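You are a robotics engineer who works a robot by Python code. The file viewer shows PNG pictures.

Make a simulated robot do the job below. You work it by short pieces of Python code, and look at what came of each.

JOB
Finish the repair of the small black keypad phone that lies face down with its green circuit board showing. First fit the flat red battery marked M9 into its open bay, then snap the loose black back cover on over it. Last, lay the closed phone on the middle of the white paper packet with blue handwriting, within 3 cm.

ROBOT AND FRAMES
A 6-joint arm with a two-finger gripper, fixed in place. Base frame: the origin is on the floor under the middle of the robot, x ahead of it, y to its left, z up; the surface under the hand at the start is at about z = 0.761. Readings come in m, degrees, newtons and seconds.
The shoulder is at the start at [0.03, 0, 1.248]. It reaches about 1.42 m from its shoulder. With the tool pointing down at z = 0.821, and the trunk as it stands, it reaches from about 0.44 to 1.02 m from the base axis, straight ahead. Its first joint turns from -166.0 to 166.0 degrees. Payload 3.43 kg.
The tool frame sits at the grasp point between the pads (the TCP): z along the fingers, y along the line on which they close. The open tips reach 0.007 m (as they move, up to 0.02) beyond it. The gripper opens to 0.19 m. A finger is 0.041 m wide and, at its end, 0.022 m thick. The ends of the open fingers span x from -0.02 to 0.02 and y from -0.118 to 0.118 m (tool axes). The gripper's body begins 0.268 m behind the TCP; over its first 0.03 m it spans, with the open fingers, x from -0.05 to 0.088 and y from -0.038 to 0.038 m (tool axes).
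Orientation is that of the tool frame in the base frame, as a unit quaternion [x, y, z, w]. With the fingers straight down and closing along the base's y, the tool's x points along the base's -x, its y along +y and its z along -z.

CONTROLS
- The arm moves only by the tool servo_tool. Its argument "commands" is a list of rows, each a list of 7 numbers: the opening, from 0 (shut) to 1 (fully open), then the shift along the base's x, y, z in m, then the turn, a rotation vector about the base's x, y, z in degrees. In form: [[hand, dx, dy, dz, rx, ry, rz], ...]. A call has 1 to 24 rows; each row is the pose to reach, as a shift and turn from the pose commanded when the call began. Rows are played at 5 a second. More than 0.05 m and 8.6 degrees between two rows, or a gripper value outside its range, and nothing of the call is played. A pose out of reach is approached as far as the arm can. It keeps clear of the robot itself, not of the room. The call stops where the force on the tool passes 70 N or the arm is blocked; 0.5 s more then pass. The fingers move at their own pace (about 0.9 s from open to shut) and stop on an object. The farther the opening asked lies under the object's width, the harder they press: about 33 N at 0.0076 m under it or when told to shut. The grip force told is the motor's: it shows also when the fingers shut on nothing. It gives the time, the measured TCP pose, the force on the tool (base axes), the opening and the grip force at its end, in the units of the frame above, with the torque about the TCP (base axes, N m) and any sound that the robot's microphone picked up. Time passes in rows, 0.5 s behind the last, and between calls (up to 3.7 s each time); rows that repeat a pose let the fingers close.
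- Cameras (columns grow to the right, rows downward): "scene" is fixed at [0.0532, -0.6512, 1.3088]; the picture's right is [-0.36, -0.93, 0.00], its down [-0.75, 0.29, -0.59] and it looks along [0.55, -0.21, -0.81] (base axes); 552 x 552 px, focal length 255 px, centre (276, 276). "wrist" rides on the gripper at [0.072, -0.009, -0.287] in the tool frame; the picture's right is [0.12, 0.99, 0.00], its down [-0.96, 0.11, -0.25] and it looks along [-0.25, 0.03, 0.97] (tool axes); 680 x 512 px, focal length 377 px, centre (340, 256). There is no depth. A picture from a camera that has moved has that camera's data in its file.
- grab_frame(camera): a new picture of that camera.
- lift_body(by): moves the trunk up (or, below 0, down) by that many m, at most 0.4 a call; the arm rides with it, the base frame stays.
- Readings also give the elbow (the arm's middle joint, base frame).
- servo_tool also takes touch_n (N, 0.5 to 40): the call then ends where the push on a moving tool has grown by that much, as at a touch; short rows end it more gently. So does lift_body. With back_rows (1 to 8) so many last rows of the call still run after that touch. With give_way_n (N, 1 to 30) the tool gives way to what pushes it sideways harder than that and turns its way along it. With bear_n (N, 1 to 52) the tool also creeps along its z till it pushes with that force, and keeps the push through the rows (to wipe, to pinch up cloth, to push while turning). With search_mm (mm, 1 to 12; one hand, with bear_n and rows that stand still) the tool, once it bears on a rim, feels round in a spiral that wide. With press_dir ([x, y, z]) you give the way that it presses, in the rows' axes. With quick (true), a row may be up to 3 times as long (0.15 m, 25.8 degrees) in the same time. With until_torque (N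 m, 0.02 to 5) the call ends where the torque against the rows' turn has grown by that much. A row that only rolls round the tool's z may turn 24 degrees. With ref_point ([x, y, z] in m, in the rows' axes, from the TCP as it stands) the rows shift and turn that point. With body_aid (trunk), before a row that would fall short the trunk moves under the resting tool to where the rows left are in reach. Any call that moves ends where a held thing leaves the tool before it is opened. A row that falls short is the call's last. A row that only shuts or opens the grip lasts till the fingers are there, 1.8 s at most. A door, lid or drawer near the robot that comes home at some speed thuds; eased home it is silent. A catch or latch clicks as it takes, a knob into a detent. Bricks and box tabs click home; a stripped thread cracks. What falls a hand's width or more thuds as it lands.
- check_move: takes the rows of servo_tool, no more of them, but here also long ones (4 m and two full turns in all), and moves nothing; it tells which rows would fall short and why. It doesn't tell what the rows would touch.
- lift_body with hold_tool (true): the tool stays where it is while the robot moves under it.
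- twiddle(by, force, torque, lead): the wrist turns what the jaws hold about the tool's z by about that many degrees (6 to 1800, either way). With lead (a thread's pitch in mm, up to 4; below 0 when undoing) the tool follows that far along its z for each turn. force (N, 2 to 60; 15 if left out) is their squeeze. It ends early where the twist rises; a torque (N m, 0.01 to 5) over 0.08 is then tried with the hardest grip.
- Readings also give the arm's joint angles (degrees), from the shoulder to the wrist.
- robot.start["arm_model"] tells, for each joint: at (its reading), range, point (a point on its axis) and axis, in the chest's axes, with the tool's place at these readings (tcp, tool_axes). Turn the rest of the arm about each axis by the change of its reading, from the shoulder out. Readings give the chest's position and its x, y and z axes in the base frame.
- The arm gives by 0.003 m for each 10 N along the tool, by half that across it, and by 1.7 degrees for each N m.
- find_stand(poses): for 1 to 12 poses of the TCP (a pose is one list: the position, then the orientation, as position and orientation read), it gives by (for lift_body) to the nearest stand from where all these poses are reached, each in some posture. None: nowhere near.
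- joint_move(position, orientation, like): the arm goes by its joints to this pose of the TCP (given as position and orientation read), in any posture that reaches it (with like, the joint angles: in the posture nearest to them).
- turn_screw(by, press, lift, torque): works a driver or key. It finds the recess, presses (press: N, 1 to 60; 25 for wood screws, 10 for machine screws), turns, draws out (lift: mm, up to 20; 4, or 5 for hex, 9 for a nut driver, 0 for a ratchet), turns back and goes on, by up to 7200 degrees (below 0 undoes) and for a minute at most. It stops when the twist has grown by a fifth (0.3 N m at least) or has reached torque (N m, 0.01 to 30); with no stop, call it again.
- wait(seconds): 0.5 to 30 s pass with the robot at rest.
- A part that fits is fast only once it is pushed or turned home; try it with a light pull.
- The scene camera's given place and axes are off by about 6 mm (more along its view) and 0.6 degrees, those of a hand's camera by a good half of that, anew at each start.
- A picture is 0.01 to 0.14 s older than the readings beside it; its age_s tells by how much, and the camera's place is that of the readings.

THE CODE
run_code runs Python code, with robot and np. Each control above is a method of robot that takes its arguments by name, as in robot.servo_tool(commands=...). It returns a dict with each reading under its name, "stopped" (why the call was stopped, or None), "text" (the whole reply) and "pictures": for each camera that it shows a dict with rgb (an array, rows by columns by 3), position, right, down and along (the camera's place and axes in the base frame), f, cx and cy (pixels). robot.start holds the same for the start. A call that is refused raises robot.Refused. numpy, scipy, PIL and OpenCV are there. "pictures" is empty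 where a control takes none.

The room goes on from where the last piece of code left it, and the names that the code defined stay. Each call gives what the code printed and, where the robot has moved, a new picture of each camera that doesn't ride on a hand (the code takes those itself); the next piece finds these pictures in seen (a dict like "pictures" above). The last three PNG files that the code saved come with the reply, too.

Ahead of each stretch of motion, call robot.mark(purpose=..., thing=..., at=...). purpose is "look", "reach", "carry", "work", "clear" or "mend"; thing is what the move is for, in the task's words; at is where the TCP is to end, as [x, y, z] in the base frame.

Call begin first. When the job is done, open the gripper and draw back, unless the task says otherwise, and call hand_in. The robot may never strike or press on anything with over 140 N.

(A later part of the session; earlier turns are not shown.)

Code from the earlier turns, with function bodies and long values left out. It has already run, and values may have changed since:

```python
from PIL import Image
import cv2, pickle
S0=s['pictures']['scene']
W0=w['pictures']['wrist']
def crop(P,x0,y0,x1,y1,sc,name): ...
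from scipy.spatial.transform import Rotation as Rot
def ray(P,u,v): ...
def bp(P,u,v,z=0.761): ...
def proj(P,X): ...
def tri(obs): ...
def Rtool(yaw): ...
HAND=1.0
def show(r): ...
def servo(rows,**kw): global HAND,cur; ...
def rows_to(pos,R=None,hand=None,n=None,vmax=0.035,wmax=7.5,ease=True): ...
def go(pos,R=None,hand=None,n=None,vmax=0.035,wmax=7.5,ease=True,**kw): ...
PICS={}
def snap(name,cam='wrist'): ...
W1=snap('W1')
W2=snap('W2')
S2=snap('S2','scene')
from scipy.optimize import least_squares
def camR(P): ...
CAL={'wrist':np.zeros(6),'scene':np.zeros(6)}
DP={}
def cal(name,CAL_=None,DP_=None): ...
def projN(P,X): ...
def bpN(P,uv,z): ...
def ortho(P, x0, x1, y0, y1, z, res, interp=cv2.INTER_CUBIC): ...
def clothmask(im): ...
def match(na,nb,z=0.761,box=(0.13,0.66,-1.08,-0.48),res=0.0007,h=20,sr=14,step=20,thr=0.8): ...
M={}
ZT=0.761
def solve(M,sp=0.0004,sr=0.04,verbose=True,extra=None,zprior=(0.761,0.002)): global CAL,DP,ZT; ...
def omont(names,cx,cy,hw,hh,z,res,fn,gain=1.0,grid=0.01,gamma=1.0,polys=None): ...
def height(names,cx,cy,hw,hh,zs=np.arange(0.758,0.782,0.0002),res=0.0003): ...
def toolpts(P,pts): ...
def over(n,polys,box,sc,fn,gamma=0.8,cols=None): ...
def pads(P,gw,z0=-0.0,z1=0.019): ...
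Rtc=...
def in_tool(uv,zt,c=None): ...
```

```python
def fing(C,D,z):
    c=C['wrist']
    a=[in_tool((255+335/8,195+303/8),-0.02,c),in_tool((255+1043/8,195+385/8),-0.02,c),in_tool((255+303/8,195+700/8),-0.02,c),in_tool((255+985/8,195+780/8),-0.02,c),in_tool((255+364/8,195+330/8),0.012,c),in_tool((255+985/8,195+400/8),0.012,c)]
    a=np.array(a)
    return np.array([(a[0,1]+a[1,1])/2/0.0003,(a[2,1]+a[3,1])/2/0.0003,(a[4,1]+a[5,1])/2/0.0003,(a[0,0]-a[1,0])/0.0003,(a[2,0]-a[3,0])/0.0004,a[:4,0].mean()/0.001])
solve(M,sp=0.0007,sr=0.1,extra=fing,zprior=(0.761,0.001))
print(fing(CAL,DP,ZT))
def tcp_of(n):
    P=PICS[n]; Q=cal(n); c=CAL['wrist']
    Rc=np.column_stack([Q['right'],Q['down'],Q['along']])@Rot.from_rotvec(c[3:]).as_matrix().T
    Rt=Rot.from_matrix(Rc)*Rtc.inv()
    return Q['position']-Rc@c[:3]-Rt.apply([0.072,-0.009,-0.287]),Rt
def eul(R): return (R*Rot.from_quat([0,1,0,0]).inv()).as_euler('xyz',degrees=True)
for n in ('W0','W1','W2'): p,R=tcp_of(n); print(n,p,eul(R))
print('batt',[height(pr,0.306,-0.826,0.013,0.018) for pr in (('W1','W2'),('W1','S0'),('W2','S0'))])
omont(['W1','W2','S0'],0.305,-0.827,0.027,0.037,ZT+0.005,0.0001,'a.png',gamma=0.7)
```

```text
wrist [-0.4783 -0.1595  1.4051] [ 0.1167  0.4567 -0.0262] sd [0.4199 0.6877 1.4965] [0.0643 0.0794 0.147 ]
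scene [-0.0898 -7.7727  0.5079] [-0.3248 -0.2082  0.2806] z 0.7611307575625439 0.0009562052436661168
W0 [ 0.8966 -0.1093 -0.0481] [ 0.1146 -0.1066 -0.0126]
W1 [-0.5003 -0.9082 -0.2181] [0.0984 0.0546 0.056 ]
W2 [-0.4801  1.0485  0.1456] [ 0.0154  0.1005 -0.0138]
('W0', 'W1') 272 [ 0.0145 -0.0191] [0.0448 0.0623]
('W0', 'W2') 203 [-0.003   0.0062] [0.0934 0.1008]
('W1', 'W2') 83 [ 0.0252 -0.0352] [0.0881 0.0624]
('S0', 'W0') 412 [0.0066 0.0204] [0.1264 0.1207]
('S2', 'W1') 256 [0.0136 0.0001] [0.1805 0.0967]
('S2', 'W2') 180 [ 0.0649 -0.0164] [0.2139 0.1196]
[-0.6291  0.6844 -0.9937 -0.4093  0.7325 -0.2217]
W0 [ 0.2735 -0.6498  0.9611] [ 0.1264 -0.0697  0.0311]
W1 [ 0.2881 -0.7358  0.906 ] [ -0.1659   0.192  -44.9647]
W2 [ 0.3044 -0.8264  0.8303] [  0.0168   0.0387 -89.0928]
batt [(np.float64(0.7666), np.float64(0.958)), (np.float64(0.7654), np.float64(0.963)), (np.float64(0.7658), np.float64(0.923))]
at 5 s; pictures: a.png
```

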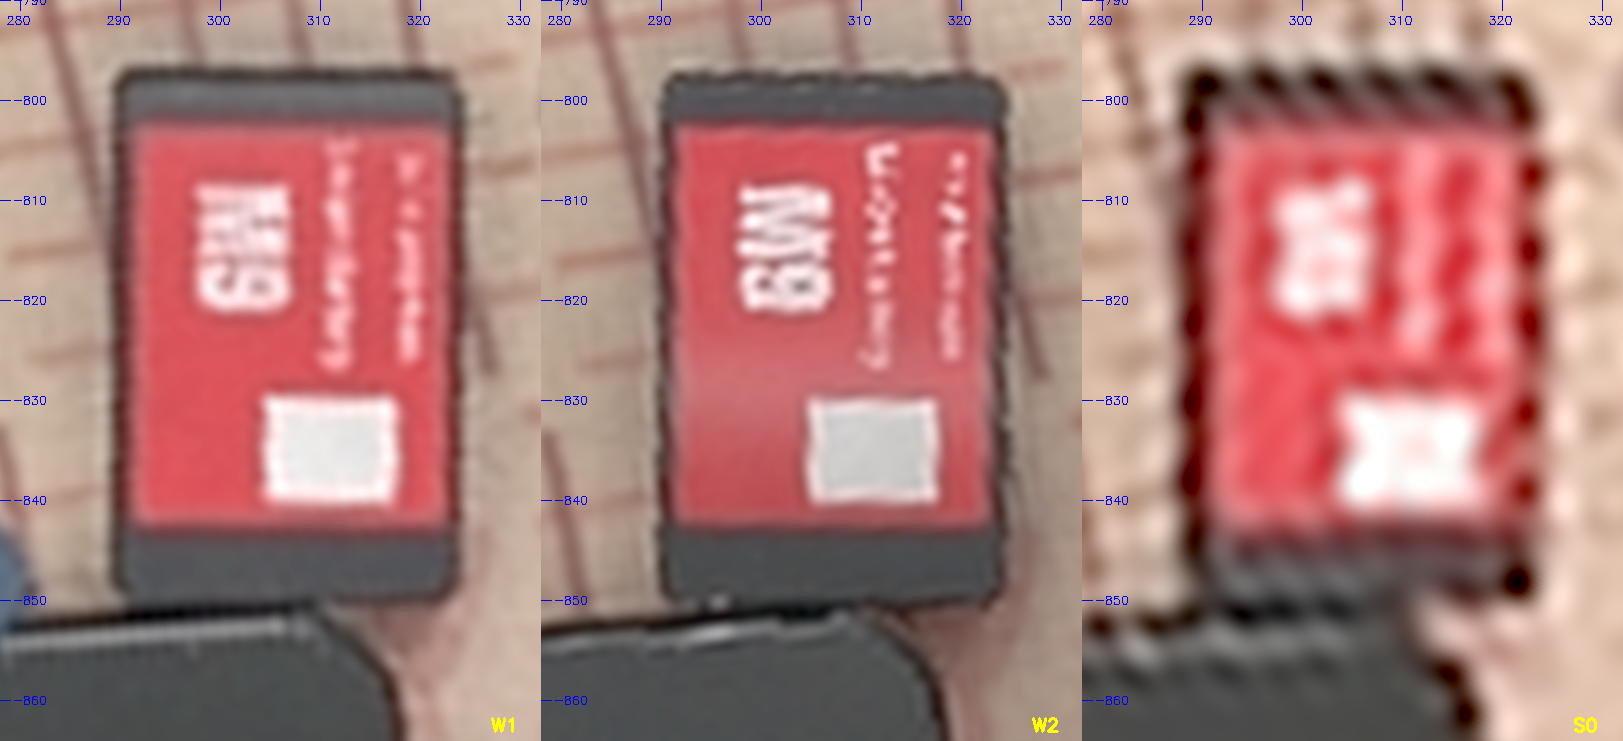

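```python
EST=list(tcp_of('W2'))
def rel_rows(d,rv=(0,0,0),hand=None,n=None,vmax=0.035,wmax=7.5,ease=True):
    d=np.array(d,float);rv=np.array(rv,float)
    if hand is None: hand=HAND
    k=1.3 if ease else 1.0
    if n is None: n=int(max(1,np.ceil(k*np.linalg.norm(d)/vmax),np.ceil(k*np.linalg.norm(rv)/wmax)))
    out=[]
    for i in range(1,n+1):
        t=i/n; s=0.5*t+0.5*(3*t*t-2*t**3) if ease else t
        out.append([HAND+(hand-HAND)*t,*(d*s),*(rv*s)])
    return out
def play(rows,**kw):
    r=servo(rows,**kw)
    if r['stopped'] is None and not kw.get('bear_n'):
        EST[0]=EST[0]+np.array(rows[-1][1:4]); EST[1]=Rot.from_rotvec(rows[-1][4:7],degrees=True)*EST[1]
    else:
        EST[0]=np.array(r['position']); EST[1]=Rot.from_quat(r['orientation'])
    print('    EST',EST[0],eul(EST[1])); return r
def to(pos,R=None,hand=None,n=None,vmax=0.035,wmax=7.5,ease=True,**kw):
    rv=np.zeros(3) if R is None else (R*EST[1].inv()).as_rotvec(degrees=True)
    return play(rel_rows(np.array(pos)-EST[0],rv,hand,n,vmax,wmax,ease),**kw)
robot.mark(purpose='reach',thing='flat red battery marked M9',at=[0.3072,-0.8238,0.782])
to([0.3072,-0.8238,0.785],Rtool(-90.3),hand=0.245,n=5)
r=play(rel_rows([0,0,-0.009],n=15,ease=False),touch_n=2.5)
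W3=snap('W3');S3=snap('S3','scene')
crop(W3,270,190,410,310,8,'a.png');crop(S3,270,275,350,345,12,'b.png')
```

```text
{'time': 6.1, 'position': [0.3075, -0.8224, 0.786], 'force': [-0.7, 0.1, -0.4], 'ft_torque': [-0.03, 0.01, -0.02], 'grip_width': 0.0469, 'grip_force': 0.0, 'stopped': None} rot [  0.16  -0.16 -90.16]
    ['joint angles: [71.4, 62.6, 0.0, 71.7, 0.1, 45.4, 18.6]', "joints allow a turn about the tool's z of: [150.0, -190.0]"]
    EST [ 0.3072 -0.8238  0.785 ] [  0.    0.  -90.3]
{'time': 8.7, 'position': [0.3081, -0.8223, 0.7802], 'force': [1.1, -0.1, 1.4], 'ft_torque': [-0.01, 0.05, 0.01], 'grip_width': 0.0469, 'grip_force': 0.1, 'stopped': "stopped in row 11: the force on the tool changed by as much as was asked; the commanded pose now lies on the row's line, as far along as the tool got"} rot [  0.08  -0.24 -90.16]
    ['joint angles: [71.3, 63.0, 0.0, 71.5, 0.1, 45.2, 18.7]', "joints allow a turn about the tool's z of: [150.0, -190.0]", "stopped in row 11: the force on the tool changed by as much as was asked; the commanded pose now lies on the row's line, as far along as the tool got"]
    EST [ 0.3081 -0.8223  0.7802] [  0.0814  -0.243  -90.1623]
at 9 s; pictures: scene, a.png, b.png
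```

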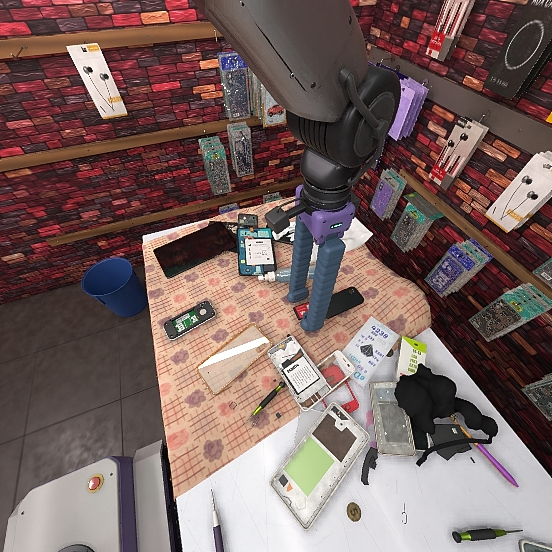

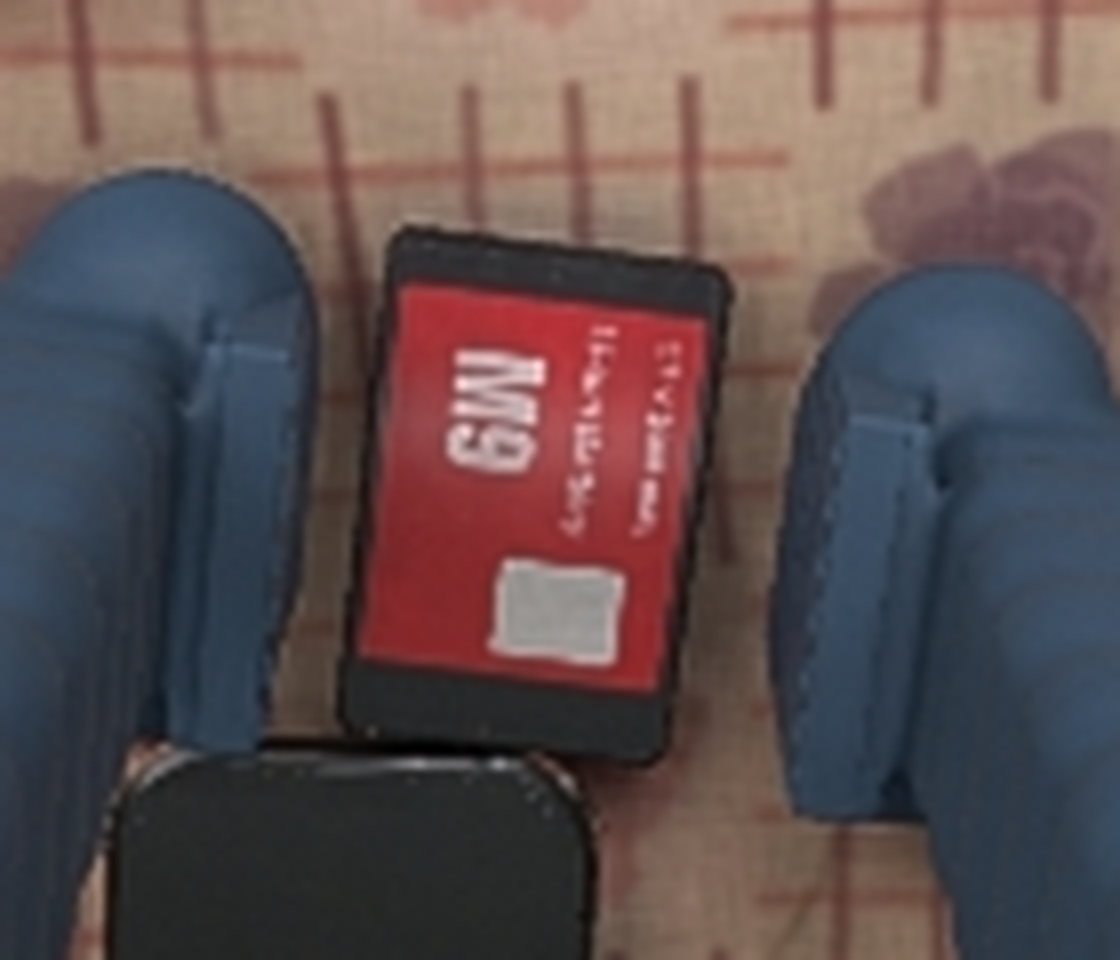

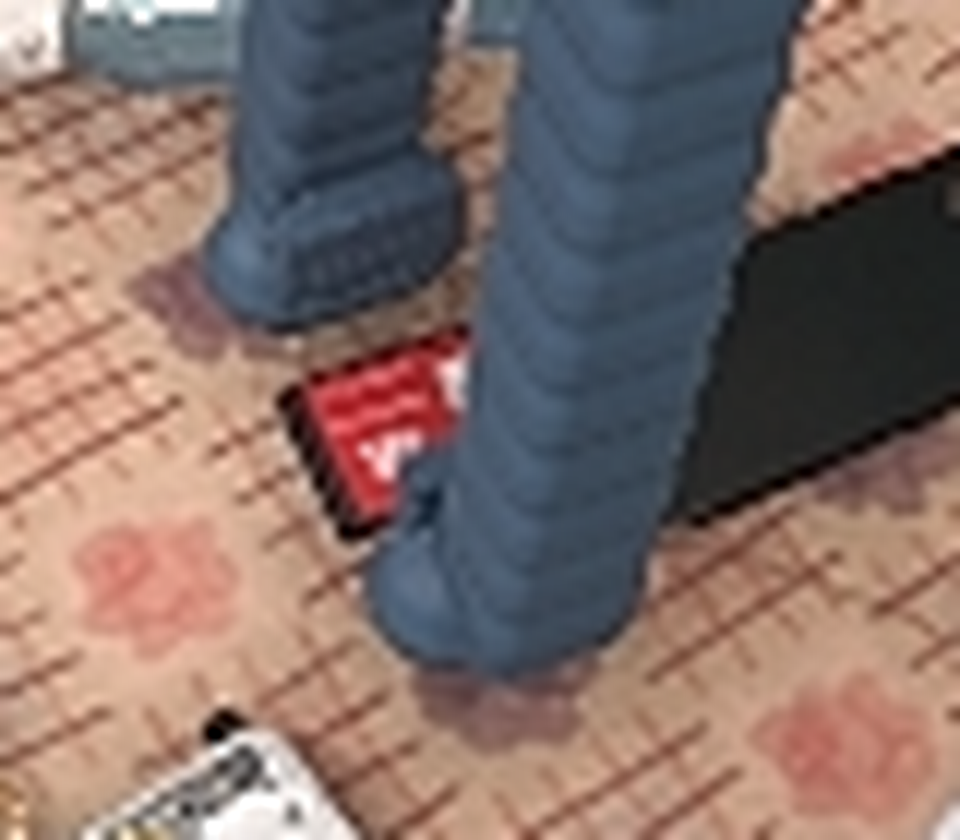

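```python
EST[0]=np.array([0.3072,-0.8238,0.7796]);EST[1]=Rtool(-90.3)
r=play([[0.22,0,0,0.0011,0,0,0],[0.19,0,0,0.0011,0,0,0],[0.17,0,0,0.0011,0,0,0],[0.153,0,0,0.0011,0,0,0],[0.153,0,0,0.0011,0,0,0]])
W4=snap('W4');S4=snap('S4','scene')
crop(W4,270,190,410,310,8,'a.png');crop(S4,270,275,350,345,12,'b.png')
```

```text
{'time': 9.8, 'position': [0.3082, -0.8238, 0.7824], 'force': [-0.1, 0.0, 2.8], 'ft_torque': [0.01, 0.03, 0.0], 'grip_width': 0.0288, 'grip_force': 0.0, 'stopped': None} rot [  0.    -0.16 -90.16]
    ['mean force: [0.29, 0.28, 1.63]', 'joint angles: [71.3, 62.9, 0.0, 71.4, -0.1, 45.5, 18.9]', "joints allow a turn about the tool's z of: [150.0, -190.0]"]
    EST [ 0.3072 -0.8238  0.7807] [  0.    0.  -90.3]
at 10 s; pictures: scene, a.png, b.png
```

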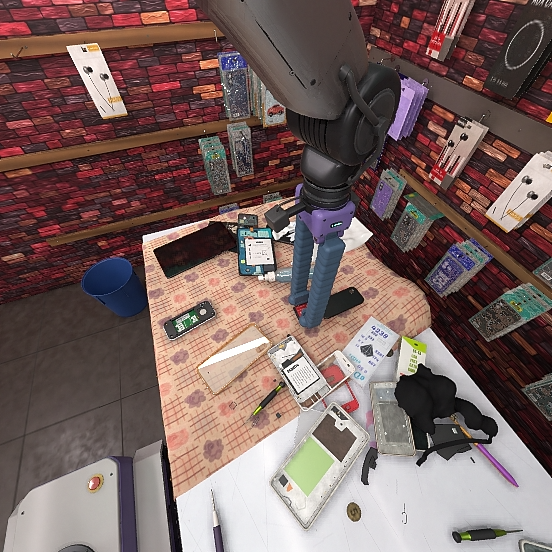

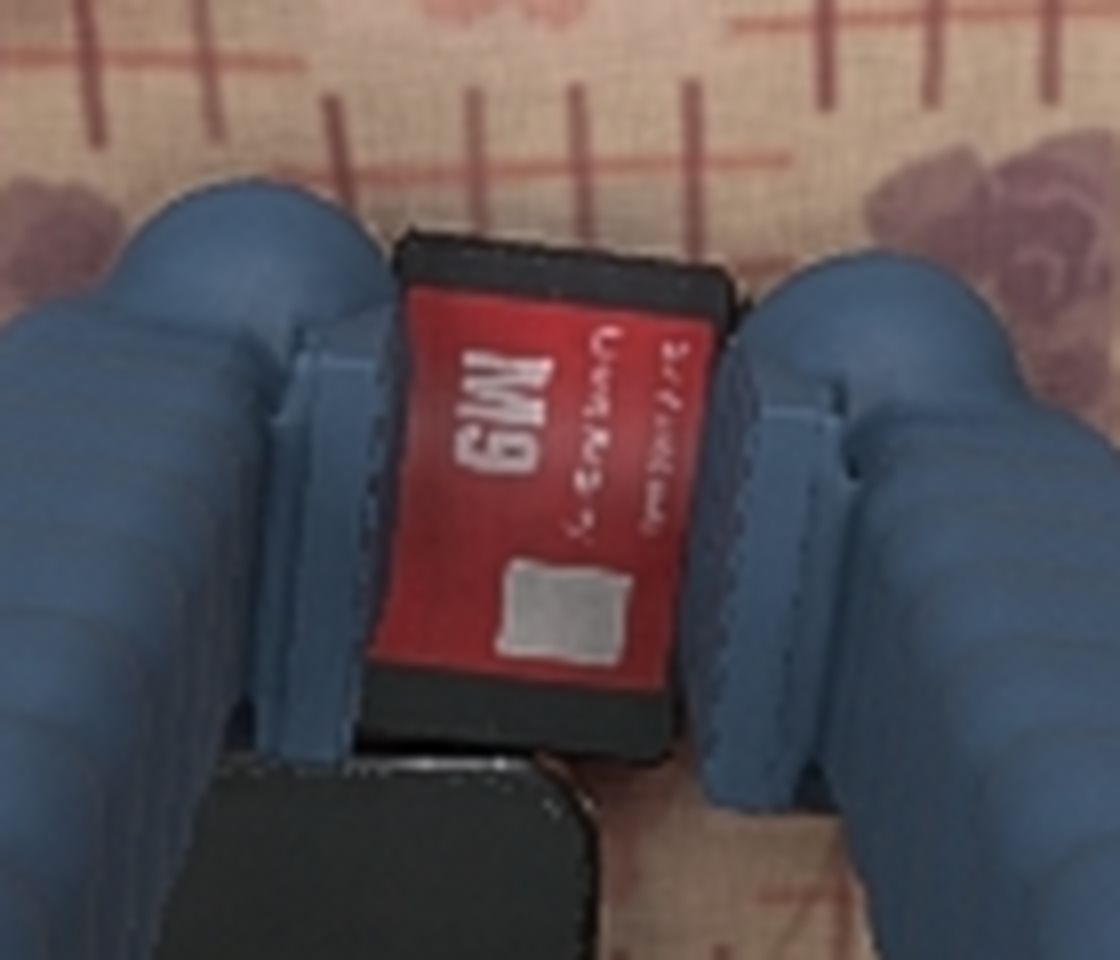

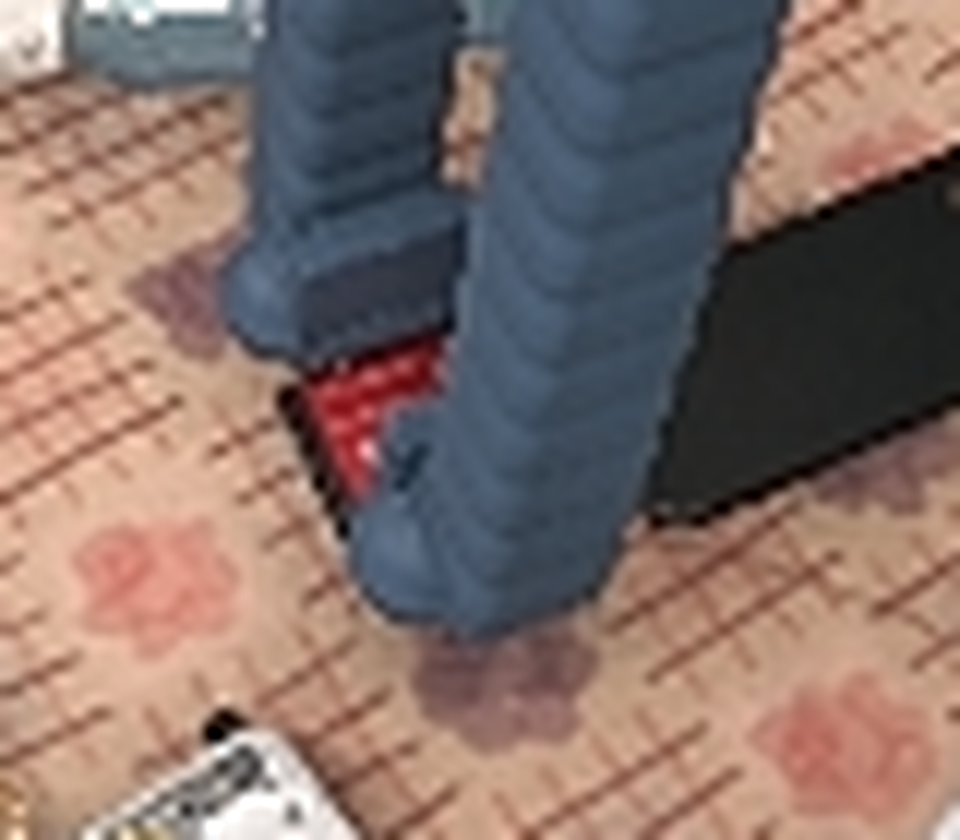

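```python
def locate(n,refs=('W0','W1','W2'),box=(0.13,0.66,-1.08,-0.48),it=2,verbose=True):
    # refine the pose of picture n against the cloth as seen in refs
    DP[n]=np.zeros(6)
    for k in range(it):
        X=[];U=[]
        for a in refs:
            m=match(a,n,z=ZT,box=box,thr=0.78,sr=9 if k==0 else 4,step=24)
            if len(m): X.append(bpN(cal(a),m[:,:2],ZT));U.append(m[:,2:])
        X=np.vstack(X);U=np.vstack(U)
        def f(x):
            e=(bpN(cal(n,CAL,{n:x}),U,ZT)-X)[:,:2].ravel()/0.00015
            return np.concatenate([np.sign(e)*np.sqrt(2*(np.sqrt(1+e*e)-1)),x[:3]/0.001,x[3:]/np.radians(0.15)])
        s=least_squares(f,DP[n],x_scale=1e-3);DP[n]=s.x
    p,R=tcp_of(n)
    if verbose: print(n,'n',len(X),'tcp',p,eul(R),'res',np.median(abs(s.fun))*0.15)
    return p,R
locate('W3');locate('W4')
def tp(n,pts):
    p,R=tcp_of(n); return p+R.apply(pts)
th=np.linspace(0,2*np.pi,60)
def discs(n,gw,r=0.02,zc=0): return [tp(n,np.stack([r*np.cos(th),np.full_like(th,s*gw/2),zc+r*np.sin(th)],-1)) for s in (-1,1)]
def rect(cx,cy,w,l,yaw,z):
    c,s=np.cos(np.radians(yaw)),np.sin(np.radians(yaw))
    return np.array([[cx+c*a-s*b,cy+s*a+c*b,z] for a,b in [(-w/2,-l/2),(w/2,-l/2),(w/2,l/2),(-w/2,l/2)]])
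B0=[rect(0.3072,-0.8238,0.034,0.053,-0.3,z) for z in (0.766,)]
over('S3',discs('W3',0.0469)+B0,(280,280,335,338),18,'a.png',gamma=0.6)
over('S4',discs('W4',0.0288)+B0,(280,280,335,338),18,'b.png',gamma=0.6)
over('W4',discs('W4',0.0288)+B0,(280,205,400,300),11,'c.png',gamma=0.6)
```

```text
W3 n 275 tcp [ 0.3087 -0.8229  0.7795] [  0.0532  -0.0869 -90.0391] res 0.04802595907244898
W4 n 278 tcp [ 0.3084 -0.8226  0.7812] [ -0.0991  -0.0326 -90.0307] res 0.04283248320168951
at 10 s; pictures: a.png, b.png, c.png
```

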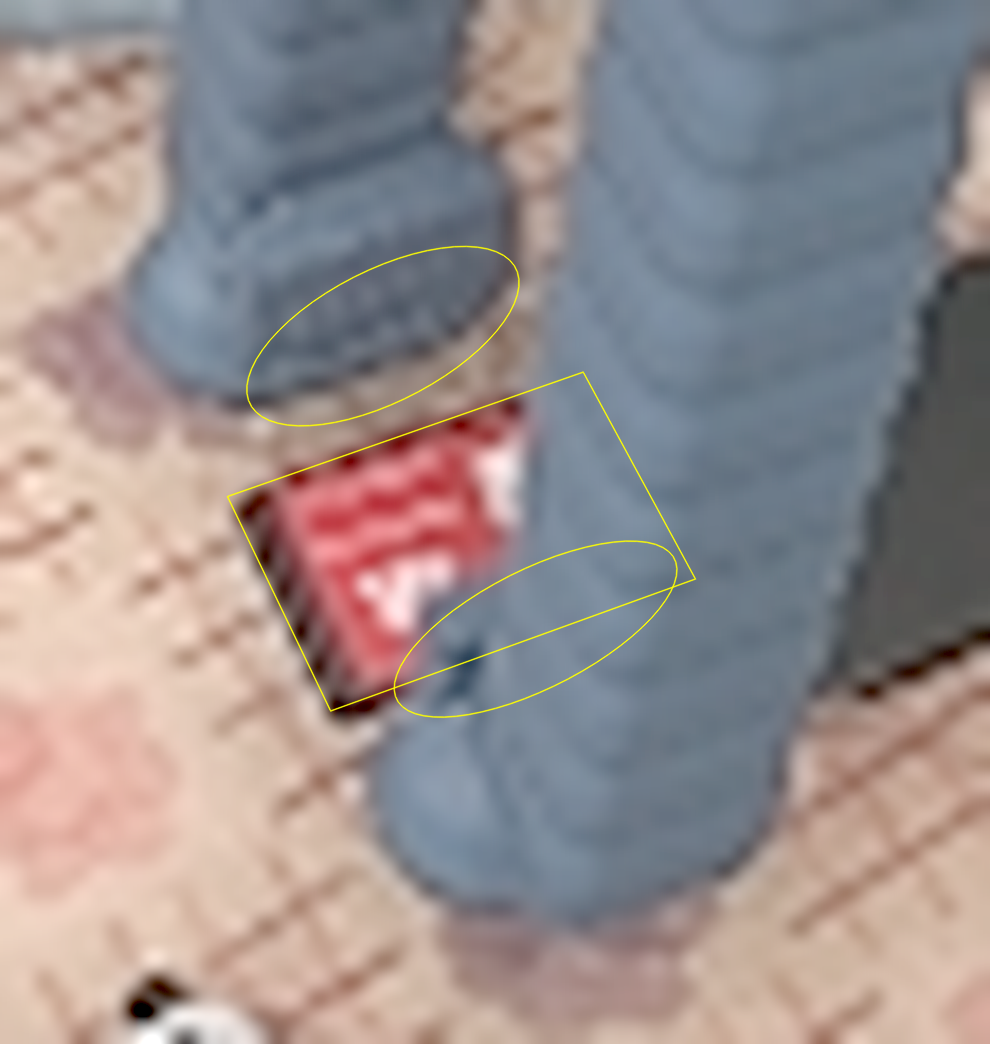

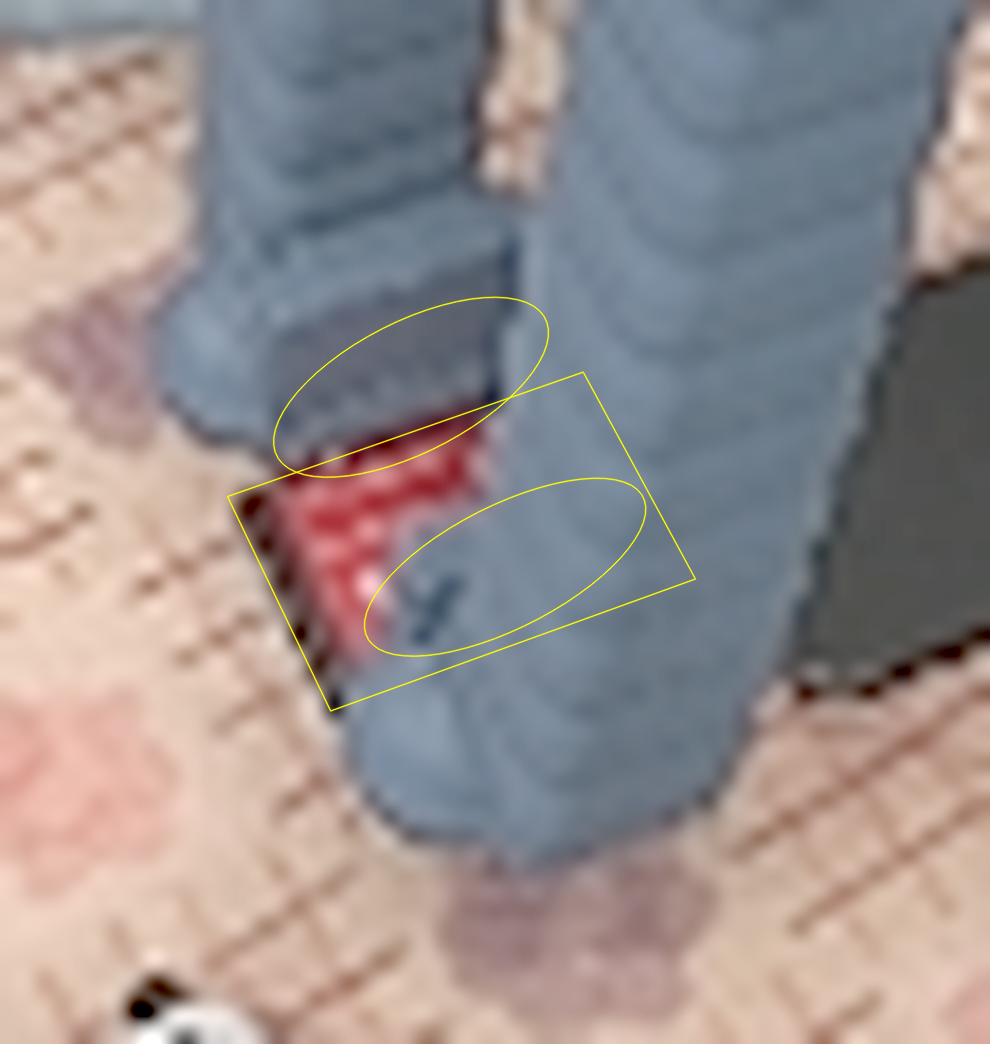

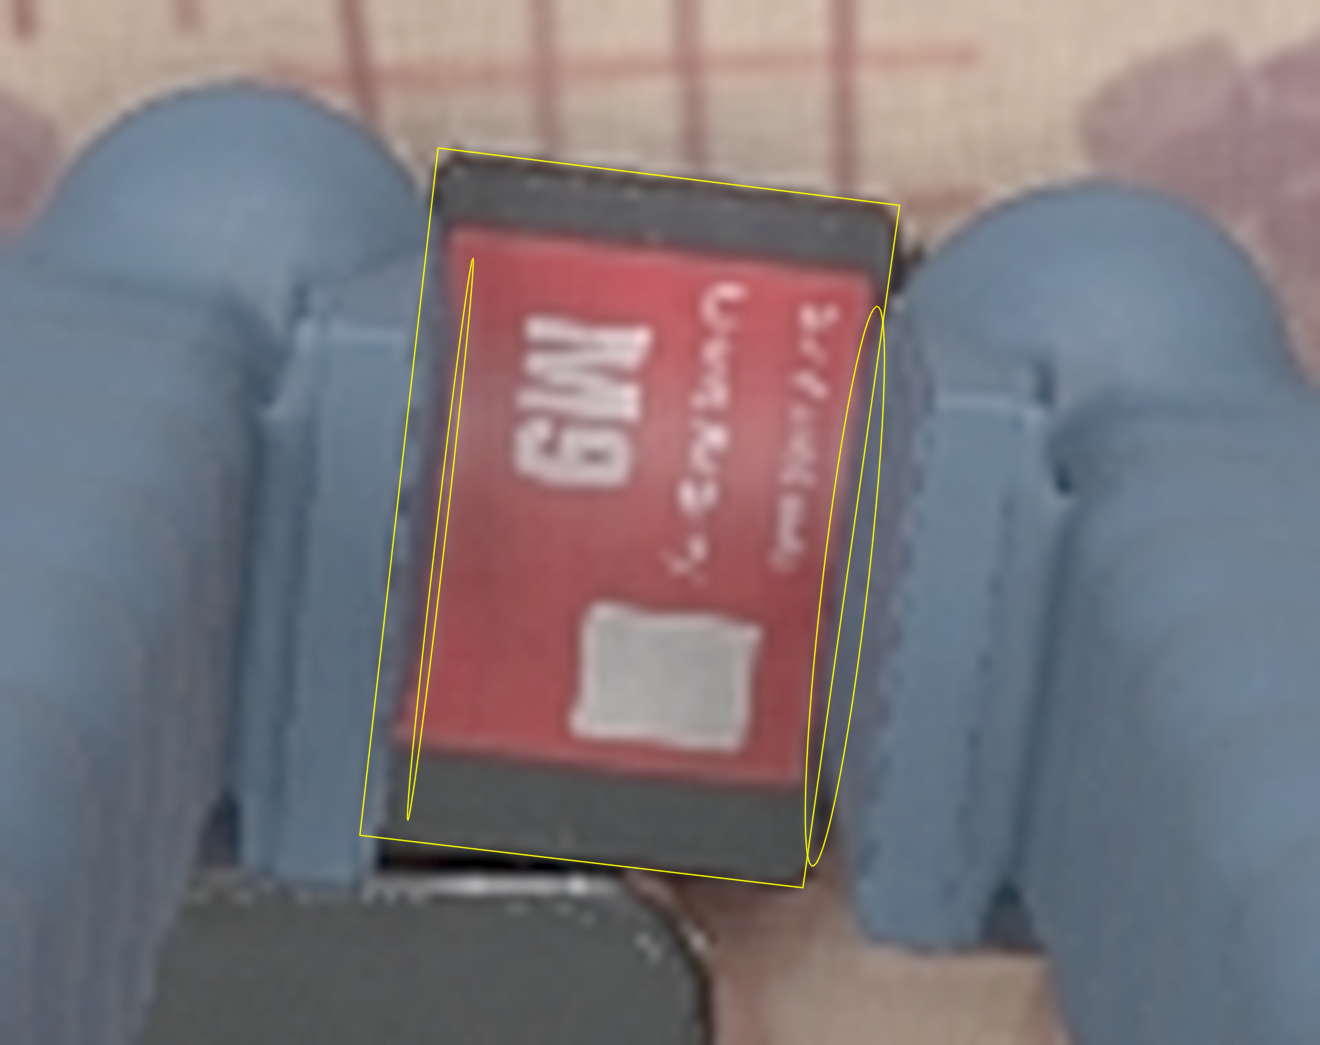

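```python
r=robot.wait(seconds=2); print(r['text'])
def totool(n,X):
    p,R=tcp_of(n); return R.inv().apply(X-p)
X,e=tri([(cal('W2'),255+1043/8,195+385/8),(cal('S2'),275+295/14,260+298/14)]); print(totool('W2',X),e)
def gam(P,box,sc,fn,g=0.6,lo=0,hi=255):
    x0,y0,x1,y1=box
    im=np.array(Image.fromarray(P['rgb'][y0:y1,x0:x1]).resize(((x1-x0)*sc,(y1-y0)*sc),Image.BICUBIC)).astype(float)
    Image.fromarray((255*np.clip((im-lo)/(hi-lo),0,1)**g).astype(np.uint8)).save(fn)
# average several frames to cut the grain
def snapavg(name,cam='wrist',k=6):
    P=snap(name,cam); acc=P['rgb'].astype(float)
    for i in range(k-1): acc+=robot.grab_frame(camera=cam)['pictures'][cam]['rgb']
    P['rgb']=(acc/k).round().astype(np.uint8); return P
S4a=snapavg('S4a','scene')
gam(S4a,(278,278,338,338),18,'a.png',0.8,20,160)
gam(S0,(262,250,317,305),18,'b.png',0.8,20,160)
gam(S4a,(262,170,372,340),6,'c.png',0.8,10,200)
```

```text
time: 11.8
position: [0.3082, -0.8238, 0.7824]
orientation: [0.708, 0.706, -0.002, 0.001]
force: [0.1, 0.4, 2.7]
mean force: [0.3, -0.01, 3.12]
ft_torque: [0.0, 0.06, -0.05]
grip_width: 0.0288
grip_force: 0.0
joint angles: [71.3, 62.9, 0.0, 71.4, -0.2, 45.5, 19.0]
elbow: [0.198, -0.501, 1.4672]
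trunk travel left (down, up): [-0.225, 0.215]
chest position: [0.0011, 0.0004, 1.2473]
chest axes: [[1.0, 0.0, -0.0004], [0.0, 1.0, 0.0], [0.0004, 0.0, 1.0]]
[ 0.0209  0.0302 -0.0305] [array([ 0.08, -0.17]), array([ 0.06, -0.01])]
at 12 s; pictures: scene, a.png, b.png, c.png
```

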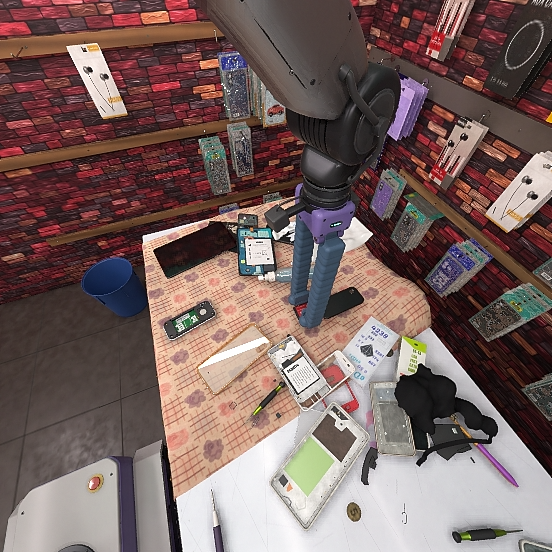

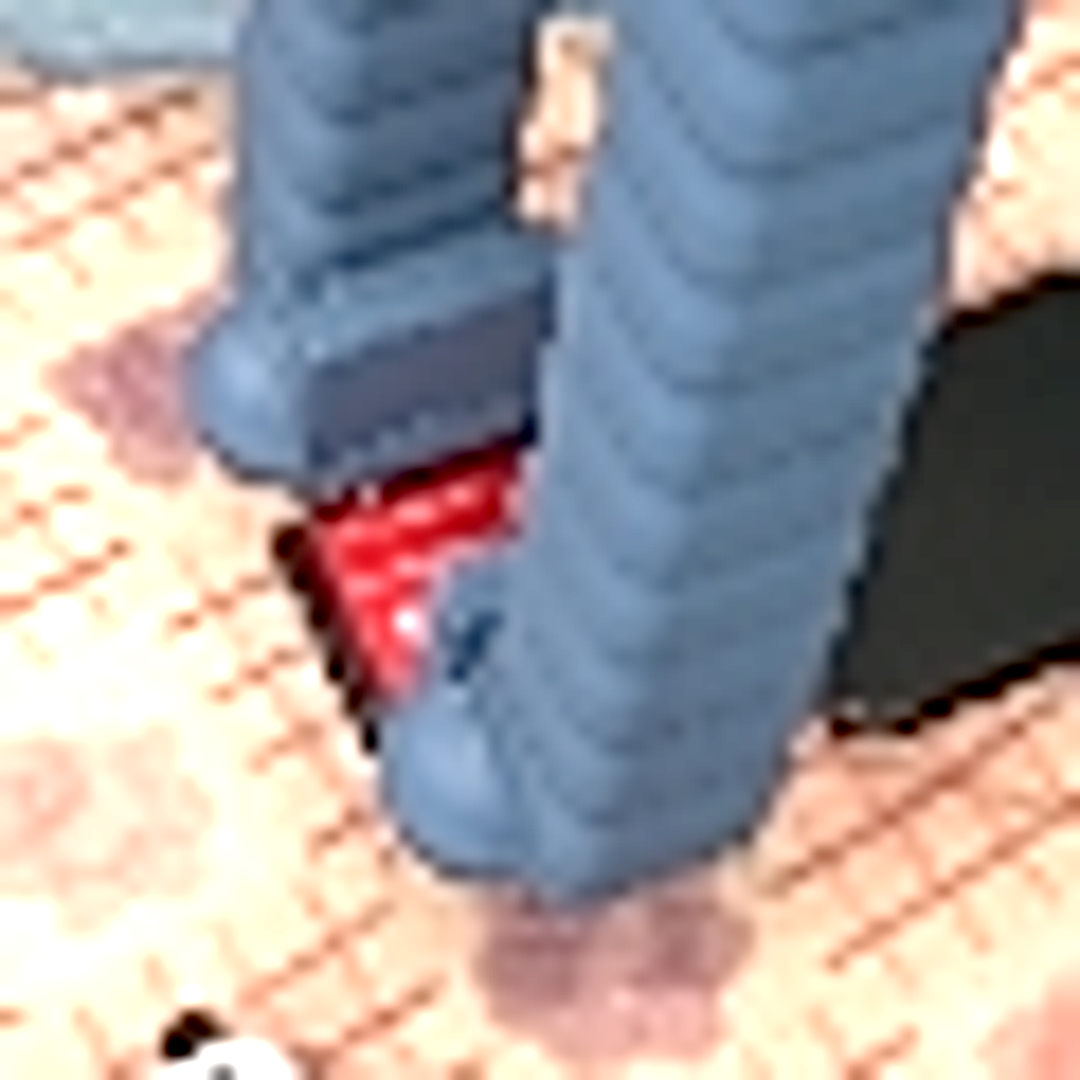

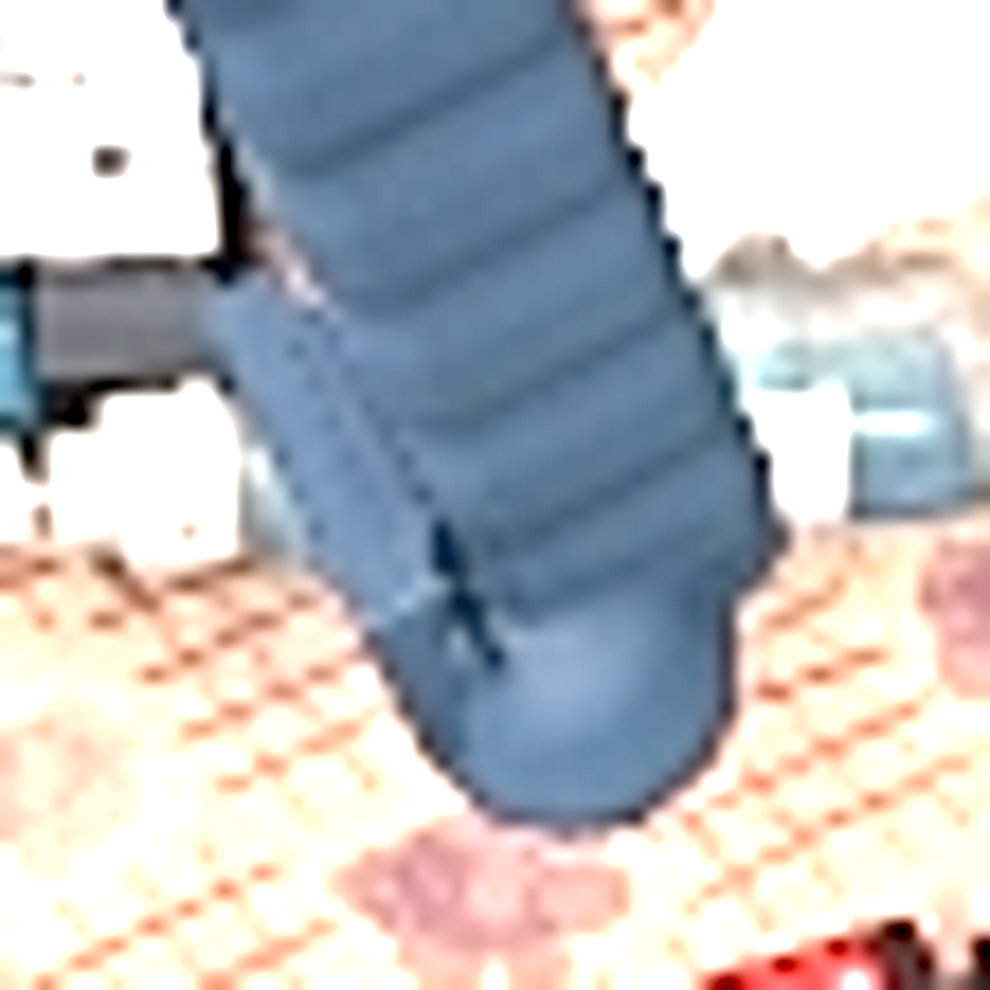

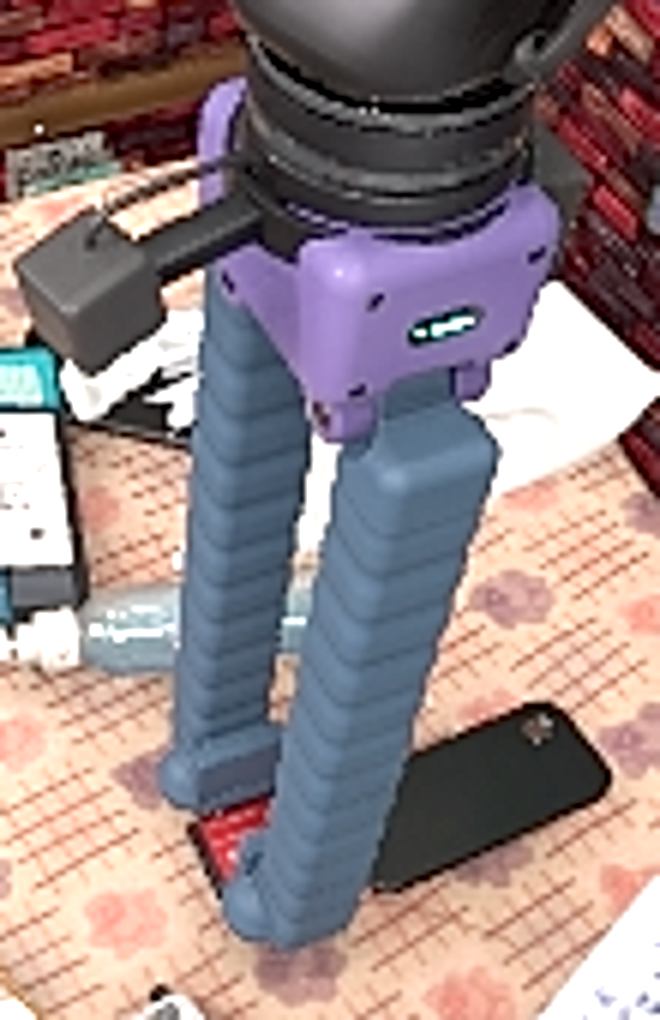

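```python
EST[0],EST[1]=tcp_of('W4')
r=play([[0.129,0,0,0,0,0,0]]*3)
W5=snap('W5');S5=snap('S5','scene');locate('W5')
over('W5',B0,(280,205,400,300),11,'c.png',gamma=0.6)
gam(S5,(278,278,338,338),18,'a.png',0.8,20,160)
```

```text
{'time': 13.0, 'position': [0.3092, -0.823, 0.7838], 'force': [1.7, 2.1, 8.1], 'ft_torque': [0.07, 0.12, -0.03], 'grip_width': 0.0241, 'grip_force': 4.7, 'stopped': None} rot [  0.    -0.32 -90.16]
    ['mean force: [1.22, 0.95, 6.77]', 'joint angles: [71.3, 62.8, 0.0, 71.6, 0.0, 45.3, 18.8]', "joints allow a turn about the tool's z of: [150.0, -190.0]"]
    EST [ 0.3084 -0.8226  0.7812] [ -0.0991  -0.0326 -90.0307]
W5 n 273 tcp [ 0.3086 -0.8232  0.7832] [  0.0147  -0.1942 -90.0557] res 0.04713274530798063
at 13 s; pictures: scene, c.png, a.png
```

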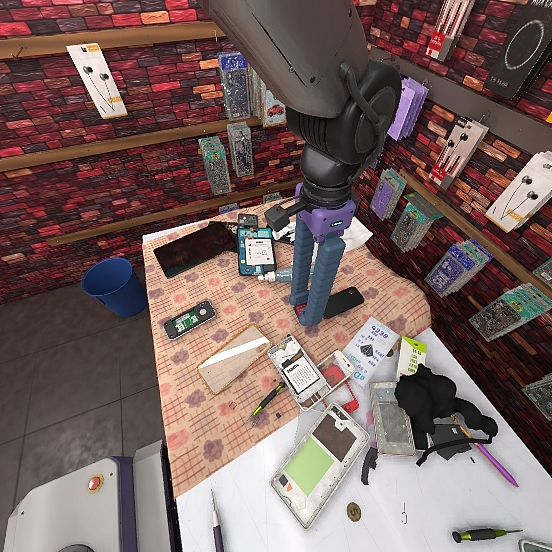

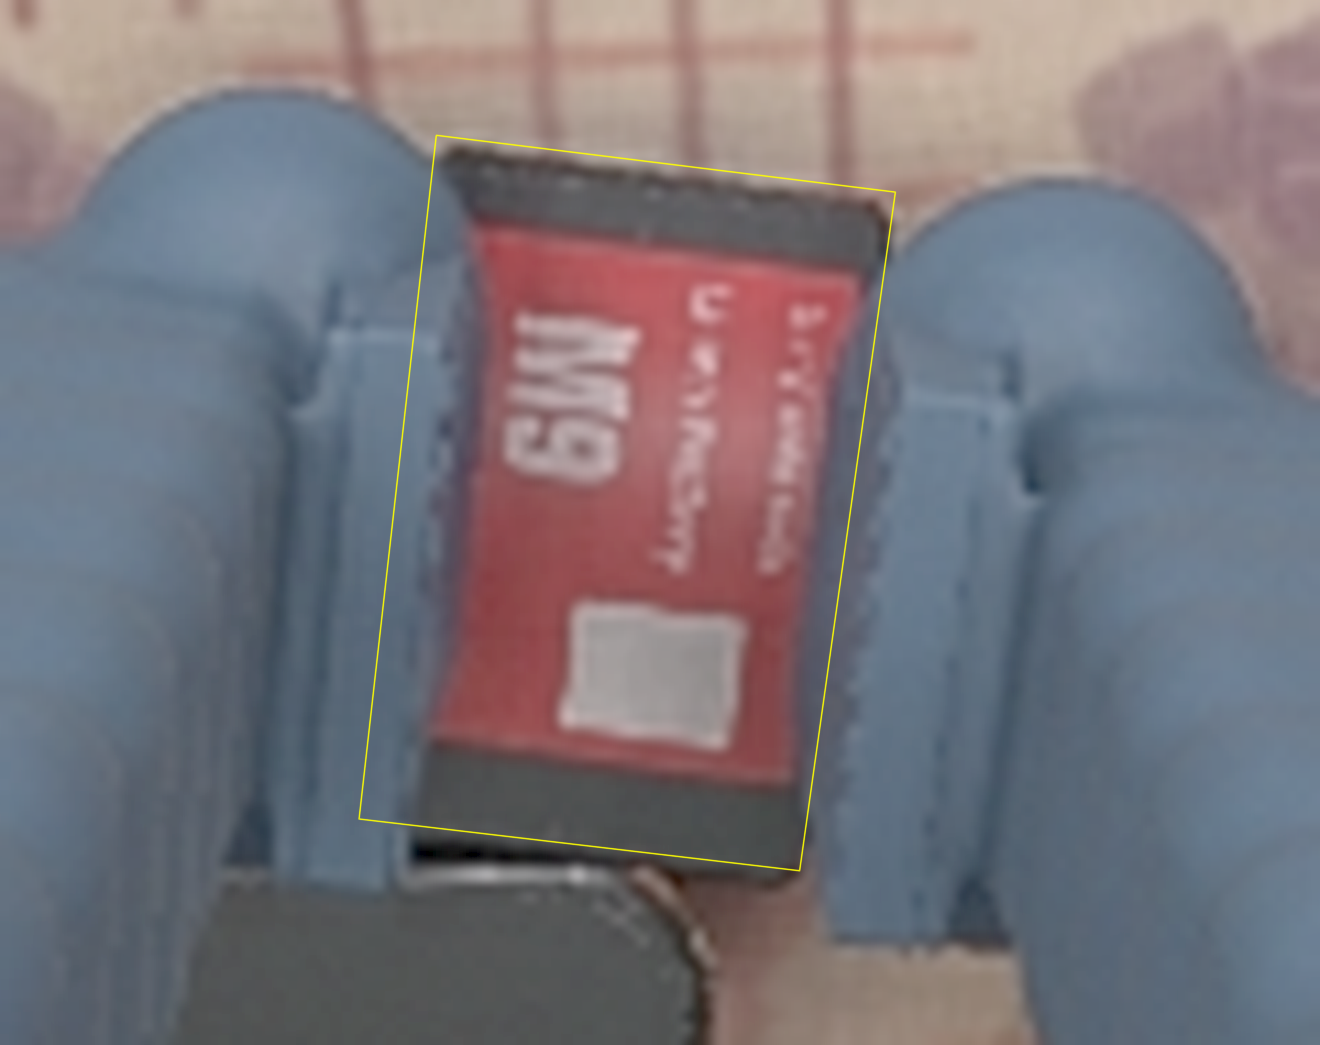

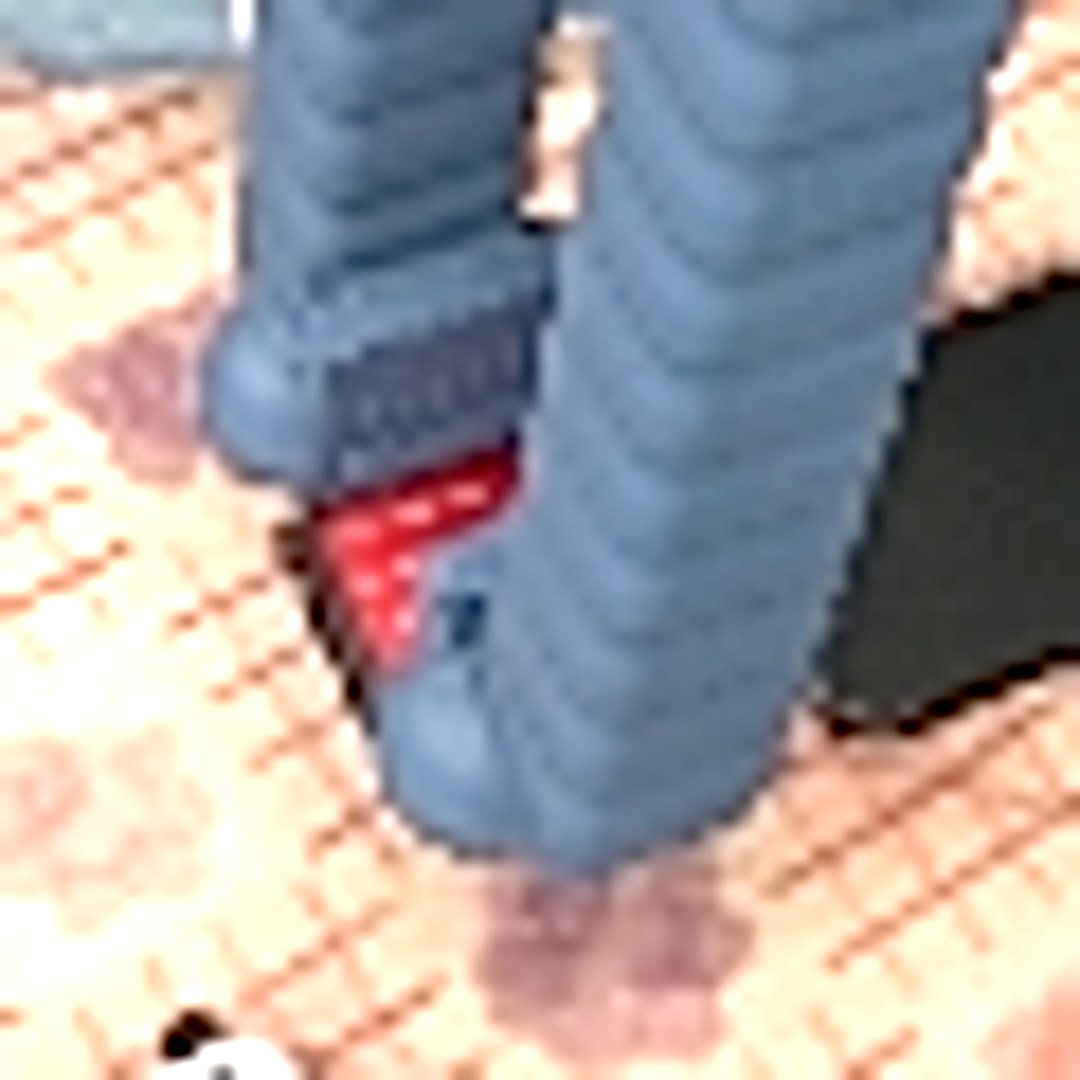

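```python
robot.mark(purpose='mend',thing='flat red battery marked M9',at=[0.3075,-0.8235,0.7795])
EST[0]=np.array([0.3084,-0.8228,0.7805])
dx,dy=-0.0008,-0.0008
r=play([[0.21,0,0,0,0,0,0],[0.21,dx,dy,0,0,0,0],[0.21,dx,dy,-0.0015,0,0,0],[0.21,dx,dy,-0.003,0,0,0],[0.21,dx,dy,-0.003,0,0,0]])
W6=snap('W6');locate('W6')
r=play([[0.14,0,0,0,0,0,0]]*3)
W7=snap('W7');S7=snap('S7','scene');locate('W7')
over('W7',B0,(280,205,400,300),11,'c.png',gamma=0.6)
```

```text
{'time': 15.2, 'position': [0.3083, -0.8247, 0.7812], 'force': [-0.5, 0.4, 5.9], 'ft_torque': [0.1, 0.06, 0.0], 'grip_width': 0.0402, 'grip_force': 1.0, 'stopped': None} rot [  0.    -0.32 -90.  ]
    ['joint angles: [71.4, 63.1, 0.0, 71.3, 0.0, 45.3, 18.8]', "joints allow a turn about the tool's z of: [150.0, -190.0]"]
    EST [ 0.3076 -0.8236  0.7775] [ -0.0991  -0.0326 -90.0307]
W6 n 266 tcp [ 0.3072 -0.8238  0.7795] [ -0.0263  -0.0988 -90.044 ] res 0.0428088392239392
{'time': 16.2, 'position': [0.3079, -0.8244, 0.7826], 'force': [2.0, 0.2, 10.9], 'ft_torque': [0.05, 0.15, 0.01], 'grip_width': 0.0278, 'grip_force': 4.0, 'stopped': None} rot [ -0.32  -0.32 -90.16]
    ['mean force: [0.73, 0.18, 9.06]', 'joint angles: [71.2, 63.1, 0.0, 71.0, -0.5, 45.8, 19.2]', "joints allow a turn about the tool's z of: [150.0, -190.0]"]
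    EST [ 0.3076 -0.8236  0.7775] [ -0.0991  -0.0326 -90.0307]
W7 n 269 tcp [ 0.3081 -0.8239  0.7815] [ -0.3496  -0.0693 -90.0342] res 0.046359981437454414
at 16 s; pictures: scene, c.png
```

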